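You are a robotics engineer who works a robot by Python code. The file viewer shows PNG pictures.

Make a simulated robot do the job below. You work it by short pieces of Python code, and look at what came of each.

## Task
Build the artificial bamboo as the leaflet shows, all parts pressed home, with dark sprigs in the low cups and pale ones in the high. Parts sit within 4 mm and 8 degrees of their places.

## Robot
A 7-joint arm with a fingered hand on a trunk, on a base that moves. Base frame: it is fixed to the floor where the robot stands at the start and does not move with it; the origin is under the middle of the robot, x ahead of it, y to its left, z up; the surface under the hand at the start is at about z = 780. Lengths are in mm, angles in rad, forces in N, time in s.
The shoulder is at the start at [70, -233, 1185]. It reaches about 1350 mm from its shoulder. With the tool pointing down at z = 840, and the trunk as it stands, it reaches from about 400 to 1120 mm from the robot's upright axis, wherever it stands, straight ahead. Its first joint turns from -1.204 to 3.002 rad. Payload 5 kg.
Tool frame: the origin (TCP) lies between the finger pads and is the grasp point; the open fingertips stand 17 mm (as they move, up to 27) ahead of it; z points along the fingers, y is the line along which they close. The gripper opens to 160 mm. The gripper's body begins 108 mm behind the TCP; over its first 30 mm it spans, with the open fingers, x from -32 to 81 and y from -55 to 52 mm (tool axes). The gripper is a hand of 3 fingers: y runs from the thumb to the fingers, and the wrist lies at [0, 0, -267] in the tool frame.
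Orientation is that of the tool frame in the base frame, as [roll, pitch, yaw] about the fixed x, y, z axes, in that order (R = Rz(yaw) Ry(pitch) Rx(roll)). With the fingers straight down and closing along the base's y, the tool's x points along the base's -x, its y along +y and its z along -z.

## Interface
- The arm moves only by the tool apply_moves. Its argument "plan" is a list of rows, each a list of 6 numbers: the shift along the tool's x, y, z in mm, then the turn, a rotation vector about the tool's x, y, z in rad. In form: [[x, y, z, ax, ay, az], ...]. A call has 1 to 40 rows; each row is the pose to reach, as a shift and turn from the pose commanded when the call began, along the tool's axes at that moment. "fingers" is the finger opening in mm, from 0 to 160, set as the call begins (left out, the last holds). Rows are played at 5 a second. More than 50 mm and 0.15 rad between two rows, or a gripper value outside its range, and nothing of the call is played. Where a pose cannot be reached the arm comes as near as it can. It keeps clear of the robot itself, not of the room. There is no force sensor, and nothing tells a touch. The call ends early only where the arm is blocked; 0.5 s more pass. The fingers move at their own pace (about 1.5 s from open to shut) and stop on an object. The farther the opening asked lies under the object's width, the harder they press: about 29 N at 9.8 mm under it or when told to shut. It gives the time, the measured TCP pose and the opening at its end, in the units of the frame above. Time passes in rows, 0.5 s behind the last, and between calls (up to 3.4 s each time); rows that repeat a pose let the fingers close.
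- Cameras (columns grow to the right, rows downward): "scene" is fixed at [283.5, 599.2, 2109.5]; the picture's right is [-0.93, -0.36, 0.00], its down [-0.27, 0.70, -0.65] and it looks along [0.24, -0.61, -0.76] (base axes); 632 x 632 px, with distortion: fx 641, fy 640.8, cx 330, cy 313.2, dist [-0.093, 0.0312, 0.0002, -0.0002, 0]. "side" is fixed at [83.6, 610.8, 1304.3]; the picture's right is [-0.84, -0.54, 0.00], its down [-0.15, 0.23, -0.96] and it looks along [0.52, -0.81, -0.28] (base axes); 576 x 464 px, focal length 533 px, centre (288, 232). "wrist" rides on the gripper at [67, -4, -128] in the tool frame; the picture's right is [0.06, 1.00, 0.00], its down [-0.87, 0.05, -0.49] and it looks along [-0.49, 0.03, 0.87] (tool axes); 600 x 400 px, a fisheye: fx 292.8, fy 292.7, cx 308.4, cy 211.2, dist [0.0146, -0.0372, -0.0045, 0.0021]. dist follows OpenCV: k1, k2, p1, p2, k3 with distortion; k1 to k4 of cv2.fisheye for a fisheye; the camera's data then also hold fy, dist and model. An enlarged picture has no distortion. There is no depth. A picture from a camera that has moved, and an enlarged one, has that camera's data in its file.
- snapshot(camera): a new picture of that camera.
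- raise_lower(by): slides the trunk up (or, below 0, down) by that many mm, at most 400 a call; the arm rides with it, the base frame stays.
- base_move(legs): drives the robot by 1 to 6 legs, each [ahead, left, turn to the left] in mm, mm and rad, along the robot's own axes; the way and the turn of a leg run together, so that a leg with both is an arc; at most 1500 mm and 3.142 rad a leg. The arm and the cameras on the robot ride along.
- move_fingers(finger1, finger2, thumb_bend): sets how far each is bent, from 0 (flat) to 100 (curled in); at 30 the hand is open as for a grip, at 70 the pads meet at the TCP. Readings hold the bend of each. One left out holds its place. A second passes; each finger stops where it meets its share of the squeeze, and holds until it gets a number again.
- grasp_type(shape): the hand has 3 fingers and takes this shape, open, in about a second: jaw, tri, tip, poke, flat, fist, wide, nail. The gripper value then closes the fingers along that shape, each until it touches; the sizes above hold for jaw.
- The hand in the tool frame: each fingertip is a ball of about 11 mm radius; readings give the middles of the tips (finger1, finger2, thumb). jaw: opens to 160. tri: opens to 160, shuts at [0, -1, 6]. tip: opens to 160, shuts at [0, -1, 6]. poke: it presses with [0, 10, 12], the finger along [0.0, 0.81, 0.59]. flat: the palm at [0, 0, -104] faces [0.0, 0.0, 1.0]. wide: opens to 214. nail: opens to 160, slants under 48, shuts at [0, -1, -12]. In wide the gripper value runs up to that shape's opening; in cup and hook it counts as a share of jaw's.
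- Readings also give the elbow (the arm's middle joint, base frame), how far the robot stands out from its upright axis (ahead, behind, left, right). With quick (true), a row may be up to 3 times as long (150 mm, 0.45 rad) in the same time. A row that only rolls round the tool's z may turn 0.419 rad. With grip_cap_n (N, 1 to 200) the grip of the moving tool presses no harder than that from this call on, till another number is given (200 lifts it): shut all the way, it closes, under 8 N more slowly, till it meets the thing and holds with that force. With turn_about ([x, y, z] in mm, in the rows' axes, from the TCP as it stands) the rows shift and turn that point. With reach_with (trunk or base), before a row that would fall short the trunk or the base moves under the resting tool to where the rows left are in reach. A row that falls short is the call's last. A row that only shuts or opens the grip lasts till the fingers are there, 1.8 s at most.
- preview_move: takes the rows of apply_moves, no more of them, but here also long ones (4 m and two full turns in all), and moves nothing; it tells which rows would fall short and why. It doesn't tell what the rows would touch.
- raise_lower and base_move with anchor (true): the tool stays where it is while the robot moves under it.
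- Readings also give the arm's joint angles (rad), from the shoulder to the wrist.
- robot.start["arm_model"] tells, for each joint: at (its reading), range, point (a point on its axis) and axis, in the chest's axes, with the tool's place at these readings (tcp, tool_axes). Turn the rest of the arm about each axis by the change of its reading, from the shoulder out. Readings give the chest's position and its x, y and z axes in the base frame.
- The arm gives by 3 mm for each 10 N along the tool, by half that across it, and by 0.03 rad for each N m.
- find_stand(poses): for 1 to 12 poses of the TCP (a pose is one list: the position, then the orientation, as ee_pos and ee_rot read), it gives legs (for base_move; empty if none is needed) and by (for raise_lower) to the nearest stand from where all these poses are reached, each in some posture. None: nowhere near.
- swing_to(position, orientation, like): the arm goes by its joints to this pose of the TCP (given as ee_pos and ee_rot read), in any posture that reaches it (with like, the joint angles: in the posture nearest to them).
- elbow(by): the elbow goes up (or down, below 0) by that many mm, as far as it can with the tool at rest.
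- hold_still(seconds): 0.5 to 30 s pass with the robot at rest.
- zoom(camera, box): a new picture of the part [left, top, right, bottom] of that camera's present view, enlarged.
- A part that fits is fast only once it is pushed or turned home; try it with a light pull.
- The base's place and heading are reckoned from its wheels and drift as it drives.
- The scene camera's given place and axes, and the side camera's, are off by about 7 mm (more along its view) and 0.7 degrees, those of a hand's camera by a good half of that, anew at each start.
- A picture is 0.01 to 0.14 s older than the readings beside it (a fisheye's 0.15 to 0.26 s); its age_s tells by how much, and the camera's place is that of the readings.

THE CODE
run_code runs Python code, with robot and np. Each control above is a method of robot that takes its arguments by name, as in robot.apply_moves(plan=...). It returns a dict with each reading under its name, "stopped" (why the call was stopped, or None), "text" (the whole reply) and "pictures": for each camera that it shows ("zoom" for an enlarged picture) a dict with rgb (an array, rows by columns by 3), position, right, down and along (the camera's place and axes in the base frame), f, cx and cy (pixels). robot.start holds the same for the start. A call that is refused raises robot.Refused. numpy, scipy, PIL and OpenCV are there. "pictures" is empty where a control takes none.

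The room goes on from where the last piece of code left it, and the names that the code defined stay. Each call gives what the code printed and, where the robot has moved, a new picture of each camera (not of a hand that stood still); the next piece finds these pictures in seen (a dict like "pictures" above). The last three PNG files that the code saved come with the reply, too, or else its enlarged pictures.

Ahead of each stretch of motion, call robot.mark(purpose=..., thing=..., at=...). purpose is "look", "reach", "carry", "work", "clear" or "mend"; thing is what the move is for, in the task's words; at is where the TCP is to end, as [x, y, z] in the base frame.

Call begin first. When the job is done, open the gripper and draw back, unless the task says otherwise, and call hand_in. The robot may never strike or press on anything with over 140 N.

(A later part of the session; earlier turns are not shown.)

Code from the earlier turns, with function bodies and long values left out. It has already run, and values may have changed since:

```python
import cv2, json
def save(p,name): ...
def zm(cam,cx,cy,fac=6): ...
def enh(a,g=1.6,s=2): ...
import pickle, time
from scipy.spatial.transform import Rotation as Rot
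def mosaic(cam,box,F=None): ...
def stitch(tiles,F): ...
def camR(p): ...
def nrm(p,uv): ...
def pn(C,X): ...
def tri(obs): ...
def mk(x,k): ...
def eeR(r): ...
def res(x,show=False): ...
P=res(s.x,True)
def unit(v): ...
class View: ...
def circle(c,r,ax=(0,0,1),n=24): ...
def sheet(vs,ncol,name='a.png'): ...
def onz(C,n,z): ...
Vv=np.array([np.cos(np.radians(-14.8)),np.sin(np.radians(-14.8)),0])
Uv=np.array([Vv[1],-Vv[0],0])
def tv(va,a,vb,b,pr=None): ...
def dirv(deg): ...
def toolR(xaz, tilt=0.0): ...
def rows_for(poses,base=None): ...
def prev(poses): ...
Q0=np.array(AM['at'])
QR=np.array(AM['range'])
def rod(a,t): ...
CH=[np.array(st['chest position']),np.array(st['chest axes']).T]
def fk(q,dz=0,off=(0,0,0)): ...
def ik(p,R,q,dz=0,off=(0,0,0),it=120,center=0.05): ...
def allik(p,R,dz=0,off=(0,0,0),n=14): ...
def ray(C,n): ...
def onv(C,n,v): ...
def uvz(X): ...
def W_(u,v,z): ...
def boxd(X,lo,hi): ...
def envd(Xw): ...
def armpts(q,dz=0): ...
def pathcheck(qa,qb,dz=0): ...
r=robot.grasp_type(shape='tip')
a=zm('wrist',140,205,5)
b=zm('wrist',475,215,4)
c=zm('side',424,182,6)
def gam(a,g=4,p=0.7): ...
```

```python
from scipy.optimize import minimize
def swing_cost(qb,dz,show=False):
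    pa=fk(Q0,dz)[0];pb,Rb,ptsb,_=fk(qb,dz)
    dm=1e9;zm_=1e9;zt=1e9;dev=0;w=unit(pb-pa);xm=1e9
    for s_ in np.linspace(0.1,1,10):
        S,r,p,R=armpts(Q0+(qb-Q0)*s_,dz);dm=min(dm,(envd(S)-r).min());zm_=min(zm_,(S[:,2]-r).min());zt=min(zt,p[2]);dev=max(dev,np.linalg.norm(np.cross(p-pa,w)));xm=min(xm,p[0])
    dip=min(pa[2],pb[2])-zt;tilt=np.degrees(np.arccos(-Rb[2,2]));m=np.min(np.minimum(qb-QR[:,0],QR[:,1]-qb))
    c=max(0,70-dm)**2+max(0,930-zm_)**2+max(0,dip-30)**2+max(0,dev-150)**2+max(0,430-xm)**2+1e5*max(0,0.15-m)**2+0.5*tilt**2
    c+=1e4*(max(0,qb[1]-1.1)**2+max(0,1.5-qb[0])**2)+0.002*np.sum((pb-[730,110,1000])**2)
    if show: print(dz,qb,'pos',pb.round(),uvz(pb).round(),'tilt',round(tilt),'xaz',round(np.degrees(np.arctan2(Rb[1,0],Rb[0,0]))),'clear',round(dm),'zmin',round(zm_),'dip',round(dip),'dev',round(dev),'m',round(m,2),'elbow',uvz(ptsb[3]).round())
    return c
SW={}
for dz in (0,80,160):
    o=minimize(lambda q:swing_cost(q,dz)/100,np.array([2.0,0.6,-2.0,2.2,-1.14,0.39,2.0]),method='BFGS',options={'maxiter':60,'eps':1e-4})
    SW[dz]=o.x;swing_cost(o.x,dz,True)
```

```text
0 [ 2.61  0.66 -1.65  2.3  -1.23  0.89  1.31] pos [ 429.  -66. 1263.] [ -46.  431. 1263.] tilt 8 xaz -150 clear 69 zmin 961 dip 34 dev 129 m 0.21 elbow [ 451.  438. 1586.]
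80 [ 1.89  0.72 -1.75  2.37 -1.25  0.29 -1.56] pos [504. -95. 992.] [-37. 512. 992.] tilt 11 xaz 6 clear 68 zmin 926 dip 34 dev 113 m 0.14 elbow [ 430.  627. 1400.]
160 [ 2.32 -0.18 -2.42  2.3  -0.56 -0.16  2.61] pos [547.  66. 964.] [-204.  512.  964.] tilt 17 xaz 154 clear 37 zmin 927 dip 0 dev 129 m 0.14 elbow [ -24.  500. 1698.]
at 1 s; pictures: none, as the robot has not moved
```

```python
eH=dirv(-63);eL=dirv(117)
sB,sG,sY=P['sockB'],P['sockG'],P['sockY'];Z=np.array([0,0,1.])
seq={'B1 pick':([739,115,903],toolR(145)),'G2 pick':([610,148,880],toolR(145)),'B1 place':(sB+Z*115,toolR(142)),'Y1 place':(sY+Z*95,toolR(142)),
'spr01 cam-':([498,-539,812],toolR(-15,-20)),'spr01 cam+':([498,-539,812],toolR(165,0)),'spr01 cam+33':([498,-539,812],toolR(165,33)),'spr00':([516,-472,812],toolR(165,0)),'spr23 cam-':([659,-728,812],toolR(-15,-27)),'spr22':([677,-661,812],toolR(165,27)),
'darkY cam-':(sY+eL*24+Z*65,toolR(-63,-20)),'darkY cam+':(sY+eL*24+Z*65,toolR(117,33)),'darkG cam-':(sG+eL*24+Z*70,toolR(-63,-20)),'paleY':(sY+eH*24+Z*100,toolR(-63,0)),'paleY2':(sY+eH*24+Z*195,toolR(-63,0)),'paleB':(sB+eH*24+Z*120,toolR(-63,27)),
'paleG3':(sG+eH*24+Z*280,toolR(-63,27)),'G3 place':(sG+Z*275,toolR(142)),'crown pick':([867,82,812],toolR(120,30)),'crownG':(sG+Z*300,toolR(117,30)),'crownY':(sY+Z*210,toolR(117,30))}
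for dz in (0,80,160):
    print('dz',dz)
    for k,(p,R) in seq.items():
        best=None
        for j7 in (-2,0,2):
            q,e,m,pts=ik(np.array(p,float),R,np.array([2.0,0.7,-2.0,2.1,-1.14,0.2,j7]),dz,center=0.1,it=80)
            if best is None or e-m<best[1]-best[2]: best=(q,e,m,pts)
        q,e,m,pts=best;S,r,_,_=armpts(q,dz)
        print(f'{k:13s}',q,round(e),round(m,2),uvz(pts[3]).round(),'clear',round((envd(S)-r)[:-4].min()))
```

```text
dz 0
B1 pick       [ 2.03  0.11 -2.05  1.67 -1.11  0.41  2.16] 0 0.36 [ 103.  631. 1415.] clear 128
G2 pick       [ 2.02  0.09 -1.97  1.92 -1.09  0.3   2.43] 0 0.38 [  89.  628. 1414.] clear 136
B1 place      [ 2.23  0.48 -2.06  2.11 -1.14  0.41  2.24] 0 0.33 [ 321.  591. 1484.] clear -2
Y1 place      [ 2.33  0.92 -2.2   2.31 -1.28  0.33  1.96] 0 0.18 [ 549.  508. 1419.] clear 80
spr01 cam-    [ 1.07  1.65 -1.19  2.4  -1.27 -0.35 -2.17] 0 0.11 [ 751.  270. 1201.] clear 158
spr01 cam+    [ 1.84  1.49 -1.89  2.21 -1.47 -0.01  0.98] 41 0.0 [ 724.  350. 1195.] clear 68
spr01 cam+33  [ 1.02  1.76 -1.3   2.49 -0.95 -0.61  0.84] 0 0.03 [ 760.  219. 1229.] clear 214
spr00         [ 2.01  1.35 -2.1   2.26 -1.43  0.    1.15] 0 0.04 [ 691.  411. 1233.] clear 68
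spr23 cam-    [ 1.26  1.6  -1.38  1.89 -1.04 -0.27 -2.65] 0 0.35 [ 745.  292. 1185.] clear 6
spr22         [ 1.37  1.53 -1.47  1.96 -1.1  -0.34  0.62] 0 0.36 [ 732.  329. 1176.] clear 2
darkY cam-    [ 2.36  0.57 -2.33  2.45 -1.24  0.1  -0.4 ] 0 0.07 [ 384.  549. 1513.] clear 12
darkY cam+    [ 2.38  0.3  -2.42  2.48 -1.24  0.03  2.95] 0 0.03 [ 244.  546. 1559.] clear 26
darkG cam-    [ 2.32  0.34 -2.25  2.32 -1.19  0.2  -0.29] 0 0.2 [ 258.  566. 1534.] clear 2
paleY         [ 2.35  0.94 -2.22  2.28 -1.3   0.33 -0.81] 0 0.16 [ 561.  498. 1417.] clear 41
paleY2        [ 2.54  0.9  -2.25  2.24 -1.34  0.51 -0.85] 0 0.13 [ 556.  458. 1477.] clear 63
paleB         [ 2.01  0.78 -1.9   2.01 -1.06  0.61 -0.68] 0 0.41 [ 463.  599. 1355.] clear 63
paleG3        [ 2.38  0.9  -2.04  1.99 -1.2   0.9  -0.82] 0 0.26 [ 543.  497. 1445.] clear 39
G3 place      [ 2.56  0.65 -2.14  2.13 -1.25  0.68  2.03] 0 0.22 [ 440.  474. 1562.] clear 68
crown pick    [ 1.9  -0.21 -2.28  1.29 -1.34  0.2   2.45] 0 0.13 [ -67.  596. 1335.] clear 48
crownG        [ 2.73  0.28 -2.27  2.21 -1.29  0.54  2.6 ] 0 0.17 [ 268.  395. 1676.] clear 162
crownY        [ 2.66  0.47 -2.36  2.42 -1.3   0.3   2.65] 0 0.09 [ 364.  440. 1625.] clear 115
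dz 80
B1 pick       [ 1.9   0.11 -2.05  1.66 -1.11  0.29  2.15] 0 0.36 [  96.  654. 1430.] clear 110
G2 pick       [ 1.89  0.07 -1.99  1.9  -1.1   0.17  2.41] 0 0.37 [  75.  651. 1424.] clear 122
B1 place      [ 2.09  0.48 -2.07  2.11 -1.12  0.27  2.25] 0 0.34 [ 310.  626. 1506.] clear -36
Y1 place      [ 2.16  0.93 -2.18  2.32 -1.26  0.17  1.97] 0 0.2 [ 546.  539. 1445.] clear 75
spr01 cam-    [ 1.08  1.62 -1.41  2.34 -1.09 -0.49 -2.26] 0 0.17 [ 748.  282. 1266.] clear 150
spr01 cam+    [ 1.55  1.47 -1.78  2.16 -1.38 -0.13  0.94] 0 0.08 [ 720.  359. 1255.] clear 59
spr01 cam+33  [ 0.96  1.71 -1.48  2.41 -0.68 -0.73  0.66] 0 0.1 [ 758.  240. 1291.] clear 212
spr00         [ 1.72  1.34 -1.98  2.21 -1.34 -0.13  1.11] 0 0.13 [ 687.  421. 1274.] clear 58
spr23 cam-    [ 1.14  1.57 -1.43  1.85 -0.87 -0.3  -2.69] 0 0.31 [ 741.  305. 1254.] clear 5
spr22         [ 1.19  1.51 -1.46  1.92 -0.93 -0.39  0.56] 0 0.53 [ 728.  338. 1241.] clear 1
darkY cam-    [ 2.19  0.55 -2.36  2.43 -1.23 -0.07 -0.35] 0 0.09 [ 360.  599. 1531.] clear -41
darkY cam+    [ 2.21  0.26 -2.47  2.45 -1.24 -0.13  3.  ] 10 0.0 [ 207.  602. 1568.] clear 22
darkG cam-    [ 2.17  0.32 -2.29  2.3  -1.18  0.05 -0.25] 0 0.21 [ 232.  611. 1551.] clear -4
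paleY         [ 2.18  0.96 -2.2   2.28 -1.27  0.18 -0.8 ] 0 0.19 [ 560.  528. 1442.] clear 41
paleY2        [ 2.38  0.94 -2.23  2.28 -1.31  0.36 -0.81] 0 0.16 [ 561.  492. 1506.] clear 56
paleB         [ 1.88  0.78 -1.88  2.01 -1.04  0.49 -0.72] 0 0.42 [ 461.  616. 1380.] clear 53
paleG3        [ 2.24  0.94 -2.    2.05 -1.17  0.77 -0.82] 0 0.29 [ 552.  520. 1473.] clear 19
G3 place      [ 2.42  0.68 -2.12  2.2  -1.22  0.53  2.09] 0 0.25 [ 442.  517. 1596.] clear 36
crown pick    [ 1.76 -0.21 -2.26  1.22 -1.35  0.09  2.44] 0 0.12 [ -70.  612. 1342.] clear 48
crownG        [ 2.6   0.27 -2.27  2.28 -1.26  0.41  2.73] 0 0.21 [ 248.  452. 1723.] clear 110
crownY        [ 2.51  0.45 -2.4   2.46 -1.27  0.15  2.76] 0 0.06 [ 335.  501. 1666.] clear 54
dz 160
B1 pick       [ 1.77  0.11 -2.04  1.61 -1.11  0.18  2.11] 0 0.35 [  90.  670. 1440.] clear 99
G2 pick       [ 1.75  0.07 -2.02  1.85 -1.11  0.06  2.37] 0 0.36 [  67.  667. 1428.] clear 114
B1 place      [ 1.96  0.47 -2.08  2.1  -1.12  0.14  2.23] 0 0.35 [ 300.  654. 1521.] clear -51
Y1 place      [ 1.97  0.94 -2.15  2.29 -1.23  0.01  1.94] 0 0.22 [ 542.  564. 1464.] clear 46
spr01 cam-    [ 0.92  1.57 -1.44  2.26 -0.88 -0.58 -2.38] 0 0.25 [ 741.  303. 1326.] clear 146
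spr01 cam+    [ 1.31  1.44 -1.7   2.09 -1.25 -0.22  0.88] 0 0.22 [ 712.  373. 1311.] clear 53
spr01 cam+33  [ 1.03  1.64 -1.76  2.32 -0.4  -0.79  0.46] 0 0.19 [ 752.  267. 1339.] clear 215
spr00         [ 1.45  1.32 -1.86  2.14 -1.24 -0.24  1.04] 0 0.23 [ 680.  432. 1313.] clear 49
spr23 cam-    [ 1.07  1.52 -1.51  1.79 -0.71 -0.33 -2.74] 0 0.27 [ 733.  326. 1315.] clear 6
spr22         [ 1.01  1.46 -1.42  1.86 -0.77 -0.43  0.5 ] 0 0.65 [ 720.  353. 1296.] clear 0
darkY cam-    [ 2.02  0.53 -2.38  2.38 -1.23 -0.23 -0.34] 0 0.13 [ 342.  639. 1537.] clear -67
darkY cam+    [ 2.03  0.24 -2.49  2.39 -1.28 -0.26  3.  ] 30 0.0 [ 186.  647. 1561.] clear 39
darkG cam-    [ 2.02  0.3  -2.32  2.26 -1.18 -0.09 -0.23] 0 0.25 [ 211.  649. 1558.] clear 14
paleY         [ 1.99  0.97 -2.16  2.26 -1.24  0.03 -0.82] 0 0.22 [ 557.  552. 1463.] clear 41
paleY2        [ 2.21  0.96 -2.2   2.29 -1.28  0.21 -0.8 ] 0 0.19 [ 560.  523. 1533.] clear 30
paleB         [ 1.73  0.78 -1.87  1.98 -1.03  0.38 -0.78] 0 0.44 [ 457.  629. 1403.] clear 44
paleG3        [ 2.09  0.97 -1.96  2.07 -1.15  0.64 -0.84] 0 0.32 [ 556.  540. 1502.] clear -2
G3 place      [ 2.28  0.69 -2.12  2.23 -1.19  0.38  2.13] 0 0.27 [ 438.  557. 1626.] clear -2
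crown pick    [ 1.61 -0.2  -2.23  1.12 -1.37 -0.04  2.4 ] 0 0.1 [ -70.  618. 1342.] clear 48
crownG        [ 2.47  0.25 -2.29  2.31 -1.24  0.27  2.84] 0 0.16 [ 219.  507. 1760.] clear 72
crownY        [ 2.35  0.41 -2.43  2.46 -1.25 -0.02  2.85] 0 0.06 [ 301.  560. 1693.] clear -5
at 1 s; pictures: none, as the robot has not moved
```

```python
CH0=[CH[0].copy(),CH[1].copy()]
def setbase(dx,dy,hd,dz=0):
    Rz=Rot.from_euler('z',hd,degrees=True).as_matrix();CH[0]=Rz@CH0[0]+[dx,dy,dz];CH[1]=Rz@CH0[1]
seq2={k:v for k,v in seq.items() if k not in('spr01 cam+','spr01 cam+33','darkY cam+')}
seq2['spr03']=([463,-671,812],toolR(-15,-20));seq2['spr02']=([480,-605,812],toolR(165,0))
def evalstand(dx,dy,hd,dz,br,show=False):
    setbase(dx,dy,hd,dz);ms=[];cl=[]
    for k,(p,R) in seq2.items():
        az=np.degrees(np.arctan2(R[1,0],R[0,0]));j7=np.radians(((215+hd-az)+180)%360-180)+0.3
        q0=np.array([-0.3,2.2,0.3,2.0,-1.1,0.2,j7]) if br=='A' else np.array([2.0,0.7,-2.0,2.1,-1.14,0.2,j7])
        q0[6]=np.clip(q0[6],-2.5,2.5)
        q,e,m,pts=ik(np.array(p,float),R,q0,0,center=0.1,it=45);S,r,_,_=armpts(q)
        m=np.min(np.minimum(q-QR[:,0],QR[:,1]-q)[:6])
        ms.append(m-e/400);cl.append((envd(S)-r)[:9].min())
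        if show: print(f'{k:13s}',q,round(e),round(m,2),uvz(pts[3]).round(),'clear',round(cl[-1]))
    i=int(np.argmin(ms));return round(ms[i],2),list(seq2)[i],round(min(cl))
t0=time.time()
for hd in (25,40):
  for dx in (-150,-250):
    for dy in (-50,80):
      for dz in (0,130):
        print('A',hd,dx,dy,dz,evalstand(dx,dy,hd,dz,'A'))
for dx in (-80,-160):
    for dy in (0,120):
      for dz in (80,200):
        print('B',0,dx,dy,dz,evalstand(dx,dy,0,dz,'B'))
print(time.time()-t0)
```

```text
A 25 -150 -50 0 (np.float64(-0.96), 'crown pick', 35)
A 25 -150 -50 130 (np.float64(-1.22), 'crown pick', -16)
A 25 -150 80 0 (np.float64(-0.47), 'crown pick', 72)
A 25 -150 80 130 (np.float64(-0.81), 'crown pick', 37)
A 25 -250 -50 0 (np.float64(-1.26), 'crown pick', 58)
A 25 -250 -50 130 (np.float64(-1.48), 'crown pick', 27)
A 25 -250 80 0 (np.float64(-0.8), 'crown pick', 95)
A 25 -250 80 130 (np.float64(-1.09), 'crown pick', 65)
A 40 -150 -50 0 (np.float64(-0.17), 'crown pick', 25)
A 40 -150 -50 130 (np.float64(-0.56), 'crown pick', -29)
A 40 -150 80 0 (np.float64(0.04), 'crownG', 80)
A 40 -150 80 130 (np.float64(-0.24), 'crown pick', 46)
A 40 -250 -50 0 (np.float64(-0.48), 'crown pick', 60)
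A 40 -250 -50 130 (np.float64(-0.84), 'crown pick', 27)
A 40 -250 80 0 (np.float64(-0.03), 'crown pick', 101)
A 40 -250 80 130 (np.float64(-0.5), 'crown pick', 71)
B 0 -80 0 80 (np.float64(0.07), 'crown pick', 12)
B 0 -80 0 200 (np.float64(0.05), 'crown pick', -29)
B 0 -80 120 80 (np.float64(0.06), 'crownY', 46)
B 0 -80 120 200 (np.float64(0.07), 'crownY', 17)
B 0 -160 0 80 (np.float64(-0.15), 'crown pick', 37)
B 0 -160 0 200 (np.float64(-1.0), 'crown pick', 7)
B 0 -160 120 80 (np.float64(0.08), 'crownY', 65)
B 0 -160 120 200 (np.float64(0.12), 'crownY', 35)
19.148814916610718
at 1 s; pictures: none, as the robot has not moved
```

```python
seq2['crown pick']=([867,82,815],toolR(150,20));seq2['crownG']=(sG+Z*300,toolR(147,20));seq2['crownY']=(sY+Z*210,toolR(147,20))
seq2['darkY cam-']=(sY+eL*24+Z*65,toolR(-63,-10));seq2['darkG cam-']=(sG+eL*24+Z*70,toolR(-63,-27));seq2['spr03']=([463,-671,812],toolR(-15,-5))
out=[]
for hd in (40,50,60):
  for dx in (-130,-200,-270):
    for dy in (0,80,160):
      for dz in (-80,0,80):
        out.append(('A',hd,dx,dy,dz)+evalstand(dx,dy,hd,dz,'A'))
for dx in (-60,-120,-180):
    for dy in (0,100,200):
      for dz in (0,80,160):
        out.append(('B',0,dx,dy,dz)+evalstand(dx,dy,0,dz,'B'))
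for br in 'AB':
    for o in sorted([o for o in out if o[0]==br],key=lambda o:-o[5])[:9]: print(o)
```

```text
('A', 40, -270, 160, 0, np.float64(0.17), 'crown pick', 128)
('A', 40, -200, 80, 0, np.float64(0.16), 'crownG', 89)
('A', 50, -270, 160, 80, np.float64(0.16), 'crownY', 124)
('A', 40, -130, 160, 80, np.float64(0.14), 'darkG cam-', 87)
('A', 40, -200, 160, 0, np.float64(0.14), 'crownG', 120)
('A', 40, -200, 160, 80, np.float64(0.14), 'crown pick', 99)
('A', 50, -200, 0, 80, np.float64(0.14), 'crown pick', 49)
('A', 50, -270, 0, 0, np.float64(0.14), 'crownG', 86)
('A', 50, -270, 80, 80, np.float64(0.14), 'crown pick', 94)
('B', 0, -180, 0, 160, np.float64(0.21), 'darkG cam-', 22)
('B', 0, -120, 0, 160, np.float64(0.2), 'darkG cam-', 7)
('B', 0, -180, 100, 160, np.float64(0.18), 'crownY', 45)
('B', 0, -180, 0, 80, np.float64(0.17), 'spr02', 42)
('B', 0, -120, 100, 160, np.float64(0.16), 'crownY', 29)
('B', 0, -180, 100, 80, np.float64(0.16), 'spr02', 66)
('B', 0, -60, 0, 160, np.float64(0.15), 'crownY', -33)
('B', 0, -180, 200, 160, np.float64(0.14), 'crownY', 79)
('B', 0, -60, 100, 160, np.float64(0.13), 'crownY', 10)
at 1 s; pictures: none, as the robot has not moved
```

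```python
print(evalstand(-220,100,45,30,'A',True))
setbase(0,0,0)
# arc: ahead a, left l, turn t  (twist integrated)
def arc(a,l,t,s):
    th=t*s;A=np.array([[np.sin(th),np.cos(th)-1],[1-np.cos(th),np.sin(th)]])/t
    return A@[a,l],th
t=np.radians(45);A=np.array([[np.sin(t),np.cos(t)-1],[1-np.cos(t),np.sin(t)]])/t;al=np.linalg.solve(A,[-220,100]);print('leg',al)
for s_ in np.linspace(0,1,6):
    d,th=arc(*al,t,s_);setbase(d[0],d[1],np.degrees(th));S,r,p,R=armpts(Q0);print(d.round(),uvz(p).round(),round((envd(S)-r).min()),uvz(fk(Q0)[2][3]).round())
setbase(0,0,0)
z=zm('scene',520,480,2.2);save(enh(z['rgb'],1.3,1),'a.png')
```

```text
B1 pick       [-0.64  2.19  0.18  1.68 -0.96  0.43  1.9 ] 0 0.37 [  45.  504. 1460.] clear 200
G2 pick       [-0.59  2.16  0.21  1.98 -0.97  0.27  2.13] 0 0.41 [  69.  502. 1459.] clear 203
B1 place      [ 0.07  2.18 -0.44  1.98 -1.01  0.42  1.82] 0 0.39 [ 242.  410. 1524.] clear 153
Y1 place      [ 0.53  2.28 -1.04  2.   -0.98  0.39  1.47] 0 0.29 [ 376.  306. 1518.] clear 168
spr01 cam-    [ 0.43  2.31 -1.79  1.95 -0.04  0.03 -2.29] 0 0.26 [ 368.  302. 1530.] clear 239
spr00         [ 0.6   2.22 -1.54  1.84 -0.67  0.32  0.83] 0 0.34 [ 403.  315. 1471.] clear 181
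spr23 cam-    [ 0.51  2.08 -1.9   1.35  0.09  0.31 -2.25] 0 0.49 [ 382.  373. 1421.] clear 118
spr22         [ 0.78  2.14 -1.78  1.46 -0.28  0.2   0.69] 0 0.43 [ 433.  326. 1402.] clear 123
darkY cam-    [ 0.45  2.26 -0.98  2.13 -0.99  0.15 -1.08] 0 0.31 [ 352.  328. 1522.] clear 193
darkG cam-    [-0.09  2.26 -0.46  2.22 -1.11 -0.03 -0.67] 0 0.3 [ 181.  415. 1555.] clear 171
paleY         [ 0.52  2.29 -1.05  1.96 -0.97  0.42 -1.28] 0 0.28 [ 373.  306. 1522.] clear 158
paleY2        [ 0.5   2.38 -0.94  1.92 -1.07  0.55 -1.32] 0 0.19 [ 365.  269. 1562.] clear 126
paleB         [ 0.28  2.09 -0.71  1.77 -0.86  0.85 -1.07] 0 0.48 [ 305.  408. 1469.] clear 141
paleG3        [ 0.35  2.34 -0.8   1.69 -1.    1.13 -1.31] 0 0.23 [ 316.  313. 1572.] clear 97
G3 place      [ 0.34  2.39 -0.6   1.93 -1.15  0.66  1.56] 0 0.18 [ 306.  292. 1597.] clear 184
crown pick    [-0.92  2.23  0.26  1.5  -0.9   0.09  1.79] 0 0.23 [ -27.  528. 1399.] clear 160
crownG        [ 0.44  2.41 -0.52  2.12 -1.21  0.31  1.63] 0 0.16 [ 333.  263. 1596.] clear 232
crownY        [ 0.67  2.4  -0.88  2.18 -1.14  0.14  1.48] 0 0.16 [ 413.  230. 1538.] clear 198
spr03         [ 0.42  2.23 -1.9   1.62 -0.12  0.48 -2.36] 0 0.34 [ 372.  331. 1495.] clear 204
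spr02         [ 0.66  2.25 -1.74  1.66 -0.59  0.45  0.65] 0 0.32 [ 422.  295. 1466.] clear 186
(np.float64(0.16), 'crownG', 97)
leg [-169.3  181.2]
[0. 0.] [ 505.  614. 1053.] 87 [ 673.  220. 1486.]
[-37.  33.] [ 379.  642. 1053.] 52 [ 607.  278. 1486.]
[-78.  61.] [ 251.  649. 1053.] 35 [ 533.  326. 1486.]
[-123.   81.] [ 123.  637. 1053.] 39 [ 453.  361. 1486.]
[-171.   94.] [  -1.  604. 1053.] 112 [ 368.  384. 1486.]
[-220.  100.] [-118.  553. 1053.] 170 [ 280.  393. 1486.]
at 1 s; pictures: a.png
```

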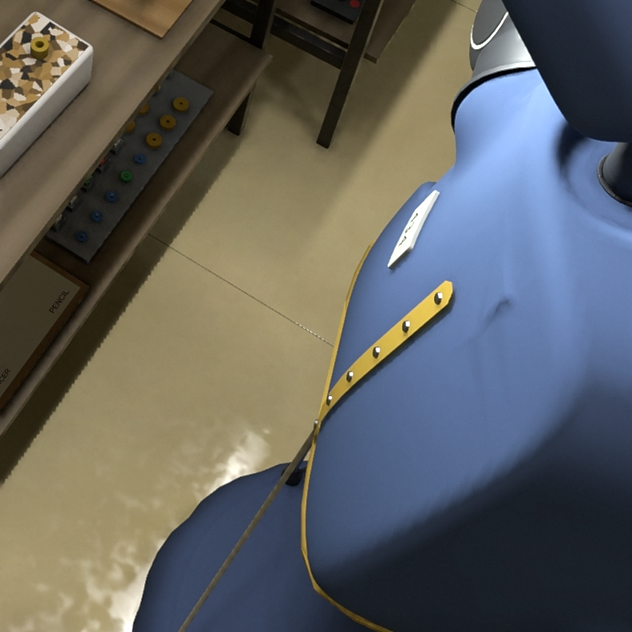

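```python
print(evalstand(-240,105,44,0,'A'))
t=np.radians(44);A=np.array([[np.sin(t),np.cos(t)-1],[1-np.cos(t),np.sin(t)]])/t;al=np.linalg.solve(A,[-240,105]);print('leg',al)
cl=[]
for s_ in np.linspace(0,1,21):
    d,th=arc(*al,t,s_);setbase(d[0],d[1],np.degrees(th));S,r_,p,R=armpts(Q0);cl.append((envd(S)-r_).min())
print(np.round(cl));setbase(0,0,0)
if min(cl)>38:
    robot.mark(purpose='reach',thing='brown stem',at=[739,115,900])
    r=robot.base_move(legs=[[float(al[0]),float(al[1]),float(t)]]);print(r['text'])
```

```text
(np.float64(0.15), 'crownG', 111)
leg [-187.77  191.94]
[ 87.  80.  71.  64.  58.  53.  49.  47.  46.  46.  47.  50.  54.  59.  71.  91. 115. 143. 173. 195. 195.]
t: 4.5
ee_pos: [515.9, -542.0, 1048.3]
ee_rot: [3.14, -0.002, -2.994]
finger_gap: 159.8
shape: tip
bend: [30.0, 30.0, 30.0]
fingertips: [[15.3, 89.8, 6.7], [-14.0, 90.0, 6.3], [0.5, -91.9, 4.9]]
joint angles: [0.22, 2.152, -0.223, 2.096, -1.295, 0.496, 0.463]
elbow: [102.2, -658.6, 1488.0]
trunk travel left (down, up): [-575.0, 365.0]
robot x, y, heading: [-38.5, 35.9, 0.146]
stands out: [523.0, 280.0, 280.0, 813.0]
chest position: [-38.5, 28.3, 1184.6]
chest axes: [[0.9893, 0.1462, -0.0017], [-0.1462, 0.9892, 0.0059], [0.0025, -0.0056, 1.0]]
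stopped in leg 1: the robot was blocked (the scanner: something stands in the base's way); the commanded pose is now the measured one
at 5 s; pictures: scene, wrist, side
```

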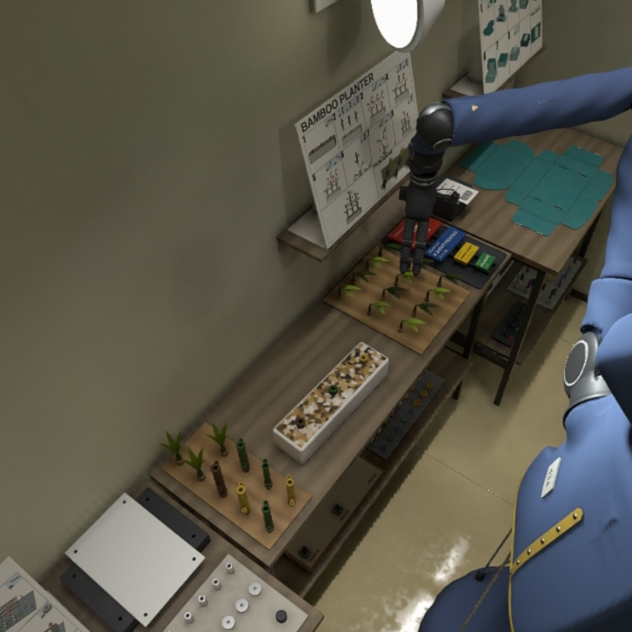

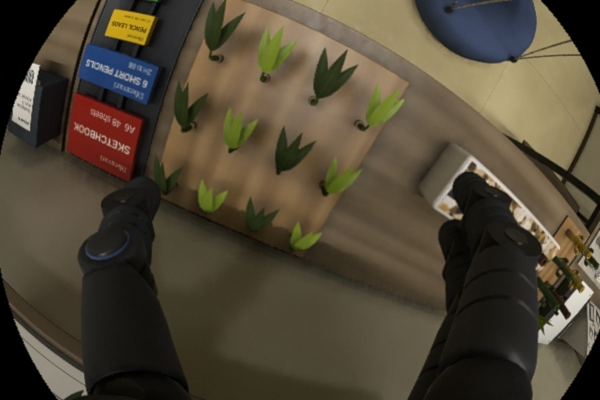

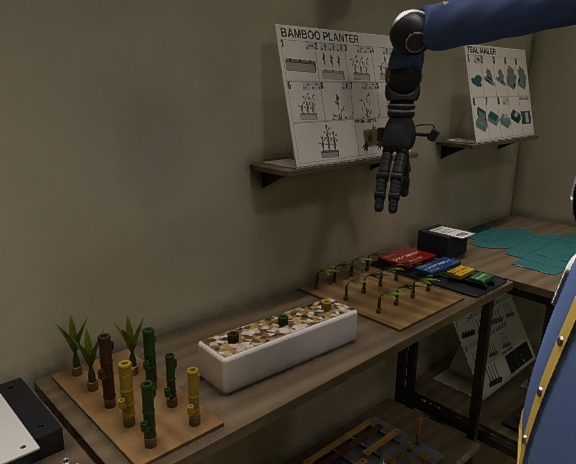

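```python
R1=r
def envd(Xw):
    X=uvz(Xw)
    d=np.minimum(boxd(X,(150,742,1100),(680,900,1130)),872-X[...,1])
    vl=748+(np.clip(X[...,2],1125,1420)-1125)*0.25
    d=np.minimum(d,np.sqrt(np.maximum(0,vl-X[...,1])**2+np.maximum(0,np.maximum(175-X[...,0],X[...,0]-610))**2+np.maximum(0,np.maximum(1125-X[...,2],X[...,2]-1420))**2))
    for c_ in ((370,700,1620),(440,720,1650)): d=np.minimum(d,np.linalg.norm(X-np.array(c_),axis=-1)-80)
    return d
out=[]
for hd in (25,35,45,60):
  for du in (-200,-100,0,100):
      for dz in (-100,0,100):
        d=np.array([-41,31,0])+du*Uv;out.append(('A',hd,du,dz)+evalstand(d[0],d[1],hd,dz,'A'))
for hd in (8.4,-5,-20):
  for du in (-150,0):
      for dz in (0,80,160):
        d=np.array([-41,31,0])+du*Uv;out.append(('B',hd,du,dz)+evalstand(d[0],d[1],hd,dz,'B'))
for br in 'AB':
    for o in sorted([o for o in out if o[0]==br],key=lambda o:-o[4])[:10]: print(o)
print([o for o in out if o[0]=='B' and o[1]==8.4 and o[2]==0])
setbase(0,0,0)
z=zm('scene',560,330,3);z2=zm('wrist',480,40,2.5);sheet([enh(z['rgb'],1.5,1),enh(z2['rgb'],1.5,1)],2)
```

```text
('A', 35, 100, -100, np.float64(0.0), 'crown pick', 59)
('A', 25, 0, -100, np.float64(-0.04), 'crown pick', 91)
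('A', 25, 0, 0, np.float64(-0.04), 'crown pick', 25)
('A', 25, -100, -100, np.float64(-0.08), 'darkG cam-', 123)
('A', 25, -100, 100, np.float64(-0.1), 'crownY', 16)
('A', 35, 0, -100, np.float64(-0.1), 'spr01 cam-', 94)
('A', 35, 100, 0, np.float64(-0.11), 'crownY', -4)
('A', 25, -200, 100, np.float64(-0.12), 'darkG cam-', 79)
('A', 35, 0, 0, np.float64(-0.13), 'crownY', 25)
('A', 25, -200, -100, np.float64(-0.14), 'darkG cam-', 117)
('B', -20, -150, 160, np.float64(0.24), 'darkG cam-', 75)
('B', -20, -150, 80, np.float64(0.21), 'spr02', 99)
('B', -20, -150, 0, np.float64(0.16), 'spr02', 121)
('B', -5, 0, 160, np.float64(0.15), 'crownY', 12)
('B', -5, 0, 80, np.float64(0.12), 'spr02', 38)
('B', -5, -150, 160, np.float64(0.09), 'crownY', 55)
('B', -20, 0, 160, np.float64(0.06), 'crown pick', 38)
('B', -5, -150, 80, np.float64(0.05), 'crownY', 85)
('B', -20, 0, 0, np.float64(0.05), 'crown pick', 89)
('B', -20, 0, 80, np.float64(0.05), 'crown pick', 62)
[('B', 8.4, 0, 0, np.float64(-0.16), 'spr00', 53), ('B', 8.4, 0, 80, np.float64(0.02), 'paleY2', 19), ('B', 8.4, 0, 160, np.float64(0.04), 'crownY', -5)]
at 5 s; pictures: a.png
```

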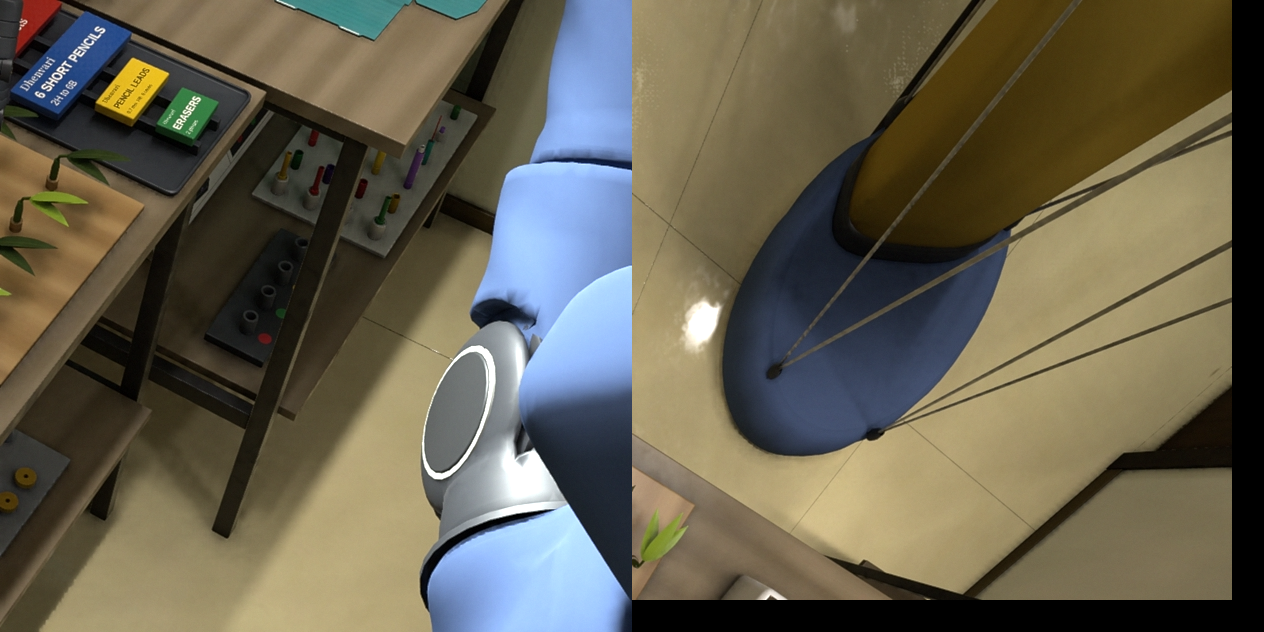

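```python
def fish_proj(p,X,C=None):
    if C is None: C=(p['position'],camR(p))
    q=(np.asarray(X,float)-C[0])@C[1];rr=np.hypot(q[...,0],q[...,1]);th=np.arctan2(rr,q[...,2]);k=p['dist']
    td=th*(1+k[0]*th**2+k[1]*th**4+k[2]*th**6+k[3]*th**8);s=td/np.maximum(rr,1e-9)
    uv=np.stack([p['f']*q[...,0]*s+p['cx'],p['fy']*q[...,1]*s+p['cy']],-1);uv[th>1.4]=-10;return uv
W1=seen['wrist']
us=np.arange(-1800,1400,4.);vs=np.arange(900,-1200,-4.)
UU,VV=np.meshgrid(us,vs);Xf=UU[...,None]*Uv+VV[...,None]*Vv
uv=fish_proj(W1,Xf).astype(np.float32);im=enh(cv2.remap(W1['rgb'],uv[...,0],uv[...,1],cv2.INTER_CUBIC),1.6,1)
b=uvz(np.array([-38.5,35.9,0]));cv2.circle(im,(int((b[0]+1800)/4),int((900-b[1])/4)),70,(255,0,0),1)
for u in range(-1500,1400,500): cv2.putText(im,str(u),(int((u+1800)/4),12),0,0.4,(255,255,255))
for v in range(-1000,900,500): cv2.putText(im,str(v),(0,int((900-v)/4)),0,0.4,(255,255,255))
z3=zm('wrist',480,20,2);print(z3['f'],z3['cx'],z3['cy'])
sheet([im,enh(z3['rgb'],1.6,1)],2)
```

```text
275.3 9.6 590.1
at 5 s; pictures: a.png
```

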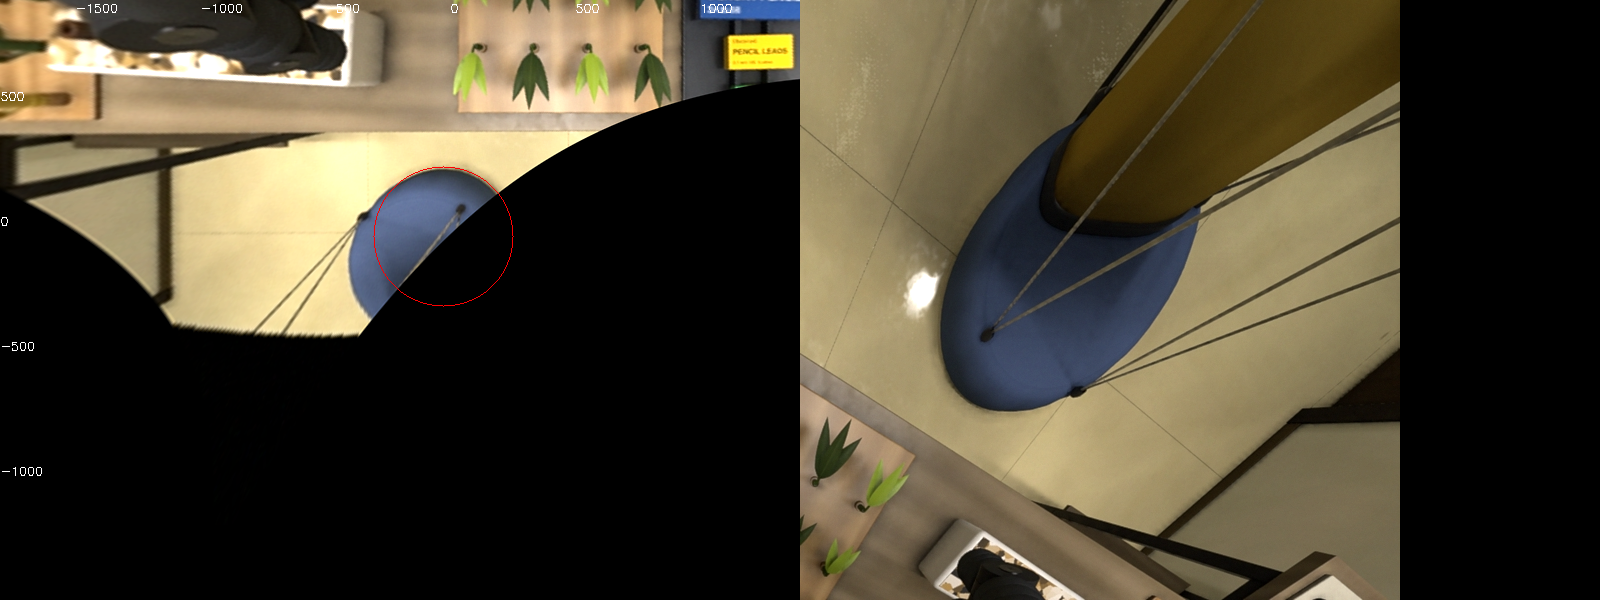

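```python
out=[]
for hd in (-8,-14,-20):
  for du in (-90,-45,0):
      for dz in (70,120,170):
        d=np.array([-41,31,0])+du*Uv;out.append(('B',hd,du,dz)+evalstand(d[0],d[1],hd,dz,'B'))
for o in sorted(out,key=lambda o:-o[4])[:14]: print(o)
d=np.array([-41,31,0])-70*Uv;print(d)
evalstand(d[0],d[1],-16,120,'B',True)
goal=np.array([739,115,980.])
def swing_cost(qb,dz,show=False):
    pa=fk(Q0,dz)[0];pb,Rb,ptsb,_=fk(qb,dz)
    dm=1e9;zm_=1e9;zt=1e9;dev=0;w=unit(pb-pa);xm=1e9
    for s_ in np.linspace(0.1,1,10):
        S,r,p,R=armpts(Q0+(qb-Q0)*s_,dz);dm=min(dm,(envd(S)-r).min());zm_=min(zm_,(S[:,2]-r).min());zt=min(zt,p[2]);dev=max(dev,np.linalg.norm(np.cross(p-pa,w)));xm=min(xm,np.linalg.norm((p-CH[0])[:2]))
    dip=min(pa[2],pb[2])-zt;ang=np.degrees(np.linalg.norm(Rot.from_matrix(Rb.T@toolR(145)).as_rotvec()));m=np.min(np.minimum(qb-QR[:,0],QR[:,1]-qb))
    c=max(0,80-dm)**2+max(0,935-zm_)**2+max(0,dip-30)**2+max(0,dev-160)**2+max(0,430-xm)**2+1e5*max(0,0.2-m)**2+0.5*ang**2
    c+=1e4*(max(0,qb[1]-1.1)**2+max(0,1.5-qb[0])**2)+0.004*np.sum((pb-goal)**2)
    if show: print(dz,qb,'pos',pb.round(),uvz(pb).round(),'ang',round(ang),'xaz',round(np.degrees(np.arctan2(Rb[1,0],Rb[0,0]))),'clear',round(dm),'zmin',round(zm_),'dip',round(dip),'dev',round(dev),'m',round(m,2),'elbow',uvz(ptsb[3]).round())
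    return c
o=minimize(lambda q:swing_cost(q,0)/100,np.array([2.0,0.3,-2.0,2.0,-1.14,0.39,2.0]),method='BFGS',options={'maxiter':80,'eps':1e-4});swing_cost(o.x,0,True)
q,e,m,pts=ik(goal,toolR(145),np.array([2.0,0.12,-2.0,1.67,-1.14,0.39,2.2]));swing_cost(q,0,True)
```

```text
('B', -14, -45, 170, np.float64(0.23), 'crownY', 39)
('B', -14, -90, 120, np.float64(0.22), 'spr02', 64)
('B', -14, -90, 170, np.float64(0.22), 'crownY', 50)
('B', -14, -45, 120, np.float64(0.22), 'crownY', 53)
('B', -20, -90, 170, np.float64(0.22), 'crown pick', 56)
('B', -20, -90, 70, np.float64(0.21), 'crown pick', 86)
('B', -20, -90, 120, np.float64(0.21), 'crown pick', 70)
('B', -8, 0, 120, np.float64(0.18), 'crownY', 31)
('B', -8, 0, 170, np.float64(0.18), 'crownY', 16)
('B', -14, -45, 70, np.float64(0.18), 'spr02', 68)
('B', -14, 0, 120, np.float64(0.18), 'crown pick', 43)
('B', -14, 0, 170, np.float64(0.18), 'crown pick', 29)
('B', -8, -90, 120, np.float64(0.17), 'crownY', 52)
('B', -8, -90, 170, np.float64(0.17), 'crownY', 36)
[-23.12  98.68   0.  ]
B1 pick       [ 1.82 -0.08 -2.02  1.49 -1.12  0.29  1.91] 0 0.33 [  80.  564. 1427.] clear 175
G2 pick       [ 1.81 -0.06 -1.99  1.79 -1.1   0.15  2.16] 0 0.34 [  87.  565. 1424.] clear 196
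B1 place      [ 2.    0.3  -2.06  1.93 -1.09  0.26  1.98] 0 0.37 [ 289.  519. 1518.] clear 68
Y1 place      [ 2.01  0.71 -2.14  2.06 -1.17  0.17  1.67] 0 0.29 [ 493.  425. 1477.] clear 152
spr01 cam-    [ 1.43  1.29 -1.75  2.04 -1.02 -0.4  -2.51] 0 0.45 [ 677.  197. 1270.] clear 246
spr00         [ 1.7   1.   -2.05  1.9  -1.2  -0.05  0.86] 0 0.27 [ 605.  341. 1330.] clear 145
spr23 cam-    [ 1.53  1.14 -1.88  1.5  -0.77 -0.15 -2.83] 0 0.68 [ 645.  275. 1281.] clear 118
spr22         [ 1.36  1.11 -1.63  1.57 -0.88 -0.28  0.35] 0 0.59 [ 637.  284. 1243.] clear 110
darkY cam-    [ 2.01  0.59 -2.21  2.15 -1.18 -0.03 -0.85] 0 0.29 [ 440.  460. 1489.] clear 127
darkG cam-    [ 2.09  0.11 -2.3   2.14 -1.19 -0.08 -0.45] 0 0.27 [ 188.  519. 1559.] clear 109
paleY         [ 2.02  0.72 -2.16  2.02 -1.18  0.18 -1.08] 0 0.29 [ 500.  419. 1478.] clear 145
paleY2        [ 2.2   0.7  -2.19  2.03 -1.2   0.34 -1.08] 0 0.26 [ 492.  387. 1549.] clear 109
paleB         [ 1.84  0.51 -1.96  1.76 -1.02  0.59 -0.98] 0 0.45 [ 398.  506. 1427.] clear 94
paleG3        [ 2.15  0.64 -2.08  1.8  -1.1   0.84 -1.09] 0 0.36 [ 463.  415. 1545.] clear 61
G3 place      [ 2.29  0.49 -2.11  2.01 -1.15  0.49  1.83] 0 0.31 [ 389.  411. 1625.] clear 117
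crown pick    [ 1.61 -0.14 -1.99  1.22 -1.21 -0.17  1.64] 0 0.26 [  42.  572. 1310.] clear 132
crownG        [ 2.38  0.45 -2.11  2.19 -1.18  0.18  1.93] 0 0.29 [ 367.  386. 1669.] clear 162
crownY        [ 2.26  0.68 -2.17  2.27 -1.21 -0.03  1.79] 0 0.24 [ 480.  379. 1577.] clear 155
spr03         [ 1.63  1.27 -1.94  1.73 -1.18 -0.07 -2.71] 0 0.29 [ 674.  209. 1303.] clear 196
spr02         [ 1.68  1.16 -2.01  1.76 -1.23 -0.02  0.57] 0 0.24 [ 651.  264. 1315.] clear 163
0 [ 2.32 -0.05 -2.22  1.95 -0.67  0.43  2.3 ] pos [ 610.   90. 1041.] [-243.  567. 1041.] ang 2 xaz 145 clear 79 zmin 934 dip 30 dev 147 m 0.34 elbow [  96.  446. 1667.]
0 [ 1.95 -0.07 -2.02  1.52 -1.11  0.4   1.93] pos [739. 115. 980.] [-300.  685.  980.] ang 0 xaz 145 clear -24 zmin 854 dip 54 dev 192 m 0.33 elbow [  81.  545. 1493.]
at 5 s; pictures: none, as the robot has not moved
```

```python
x0,y0,h0=R1['robot x, y, heading'];tgt=np.array([-17,98.]);t=np.radians(-15)-h0
dl=Rot.from_euler('z',-h0).as_matrix()[:2,:2]@(tgt-[x0,y0])
A=np.array([[np.sin(t),np.cos(t)-1],[1-np.cos(t),np.sin(t)]])/t;al=np.linalg.solve(A,dl);print(al,t)
robot.mark(purpose='reach',thing='brown stem',at=[739,115,900])
r=robot.base_move(legs=[[float(al[0]),float(al[1]),float(t)]])
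if r['stopped'] is None: r=robot.raise_lower(by=120)
print(r['text']);R2=r
```

```text
[17.99 63.68] -0.40779938779914937
t: 8.3
ee_pos: [260.3, -653.2, 1167.4]
ee_rot: [3.14, -0.003, 2.877]
finger_gap: 159.9
shape: tip
bend: [30.0, 30.0, 30.0]
fingertips: [[14.5, 89.7, 6.4], [-14.9, 89.5, 6.0], [0.5, -91.9, 4.9]]
joint angles: [0.22, 2.154, -0.222, 2.096, -1.297, 0.499, 0.463]
elbow: [-165.0, -592.6, 1603.9]
trunk travel left (down, up): [-695.0, 245.0]
robot x, y, heading: [-19.3, 97.6, -0.269]
stands out: [524.0, 280.0, 280.0, 813.0]
chest position: [-19.4, 88.7, 1302.9]
chest axes: [[0.965, -0.2621, -0.0017], [0.2621, 0.965, 0.0061], [0.0001, -0.0063, 1.0]]
at 8 s; pictures: scene, wrist, side
```

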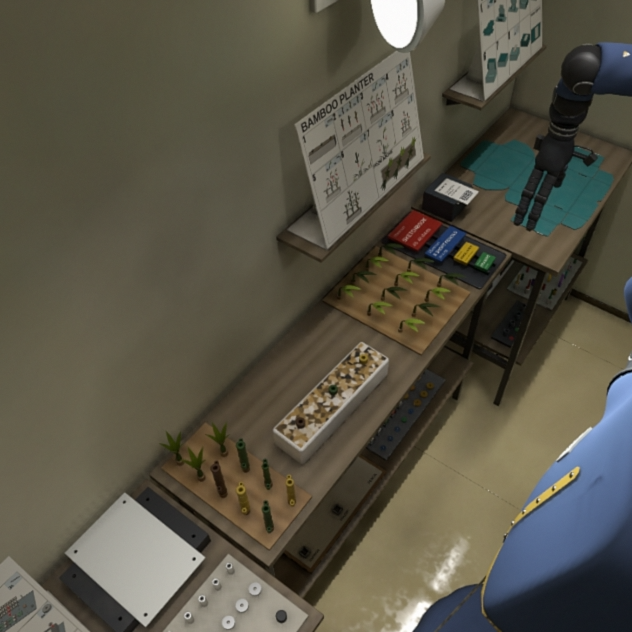

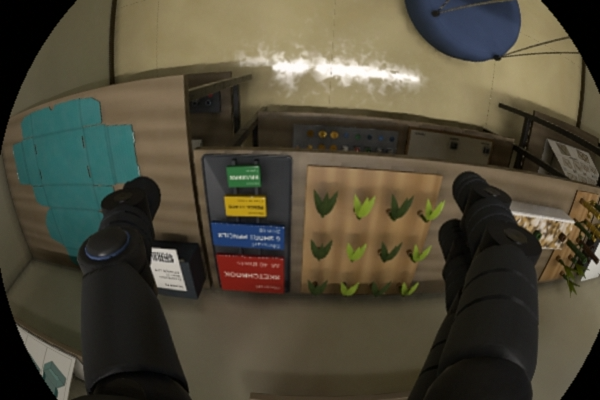

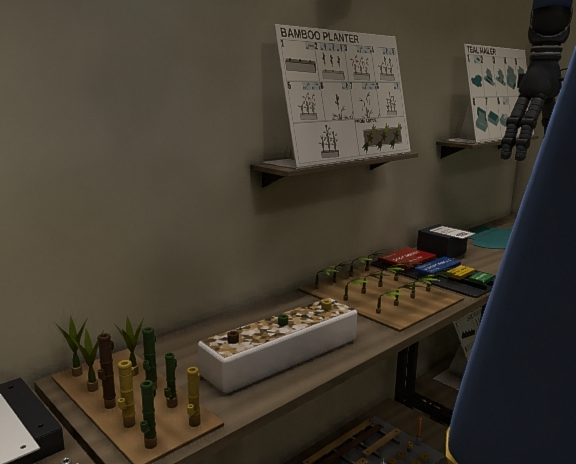

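```python
CH[0]=np.array(R2['chest position']);CH[1]=np.array(R2['chest axes']).T
Qn=np.array(R2['joint angles']);print(fk(Qn)[0],R2['ee_pos'])
LOG=[]
LOG.append(dict(tag='stand',r={k:v for k,v in R2.items() if k!='pictures'},wrist=zm('wrist',372,235,4),scene=zm('scene',530,205),side=zm('side',520,140)))
def swing_cost(qb,show=False):
    pa=fk(Qn)[0];pb,Rb,ptsb,_=fk(qb)
    dm=1e9;zm_=1e9;zt=1e9;dev=0;w=unit(pb-pa);xm=1e9
    for s_ in np.linspace(0.1,1,10):
        S,r,p,R=armpts(Qn+(qb-Qn)*s_);dm=min(dm,(envd(S)-r).min());zm_=min(zm_,(S[:,2]-r).min());zt=min(zt,p[2]);dev=max(dev,np.linalg.norm(np.cross(p-pa,w)));xm=min(xm,np.linalg.norm((p-CH[0])[:2]))
        if show>1: print('   ',uvz(p).round(),R[:,2],round((envd(S)-r).min()),round((S[:,2]-r).min()))
    dip=min(pa[2],pb[2])-zt;ang=np.degrees(np.linalg.norm(Rot.from_matrix(Rb.T@toolR(145)).as_rotvec()));m=np.min(np.minimum(qb-QR[:,0],QR[:,1]-qb))
    c=max(0,70-dm)**2+max(0,925-zm_)**2+max(0,dip-35)**2+max(0,dev-170)**2+max(0,430-xm)**2+1e5*max(0,0.2-m)**2+0.5*ang**2
    c+=1500*(qb[4]+1.1)**2+0.003*np.sum((pb-goal)**2)
    if show: print(qb,'pos',pb.round(),uvz(pb).round(),'ang',round(ang),'xaz',round(np.degrees(np.arctan2(Rb[1,0],Rb[0,0]))),'clear',round(dm),'zmin',round(zm_),'dip',round(dip),'dev',round(dev),'m',round(m,2),'elbow',uvz(ptsb[3]).round())
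    return c
o=minimize(lambda q:swing_cost(q)/100,np.array([2.2,0.0,-2.1,1.95,-0.8,0.43,2.2]),method='BFGS',options={'maxiter':100,'eps':1e-4});swing_cost(o.x,2)
QS=o.x
```

```text
[ 259.13 -648.23 1173.25] [260.3, -653.2, 1167.4]
    [ 531.  435. 1098.] [ 0.13  0.2  -0.97] 265 1057
    [ 457.  479. 1036.] [ 0.22  0.39 -0.89] 211 977
    [ 348.  536. 1003.] [ 0.24  0.56 -0.8 ] 155 931
    [ 215.  585. 1001.] [ 0.19  0.67 -0.72] 103 924
    [  74.  611. 1021.] [ 0.1   0.73 -0.68] 70 945
    [ -59.  609. 1049.] [-0.02  0.71 -0.7 ] 75 977
    [-170.  583. 1068.] [-0.11  0.62 -0.78] 139 1006
    [-249.  550. 1069.] [-0.14  0.45 -0.88] 113 1020
    [-291.  529. 1054.] [-0.1   0.22 -0.97] 101 1021
    [-296.  536. 1037.] [ 0.02 -0.04 -1.  ] 200 1004
[ 2.15 -0.07 -1.98  1.89 -1.01  0.4   2.3 ] pos [ 594.  149. 1037.] [-296.  536. 1037.] ang 3 xaz 145 clear 70 zmin 924 dip 36 dev 164 m 0.33 elbow [  77.  501. 1595.]
at 8 s; pictures: 077_zoom.png, 078_zoom.png, 079_zoom.png
```

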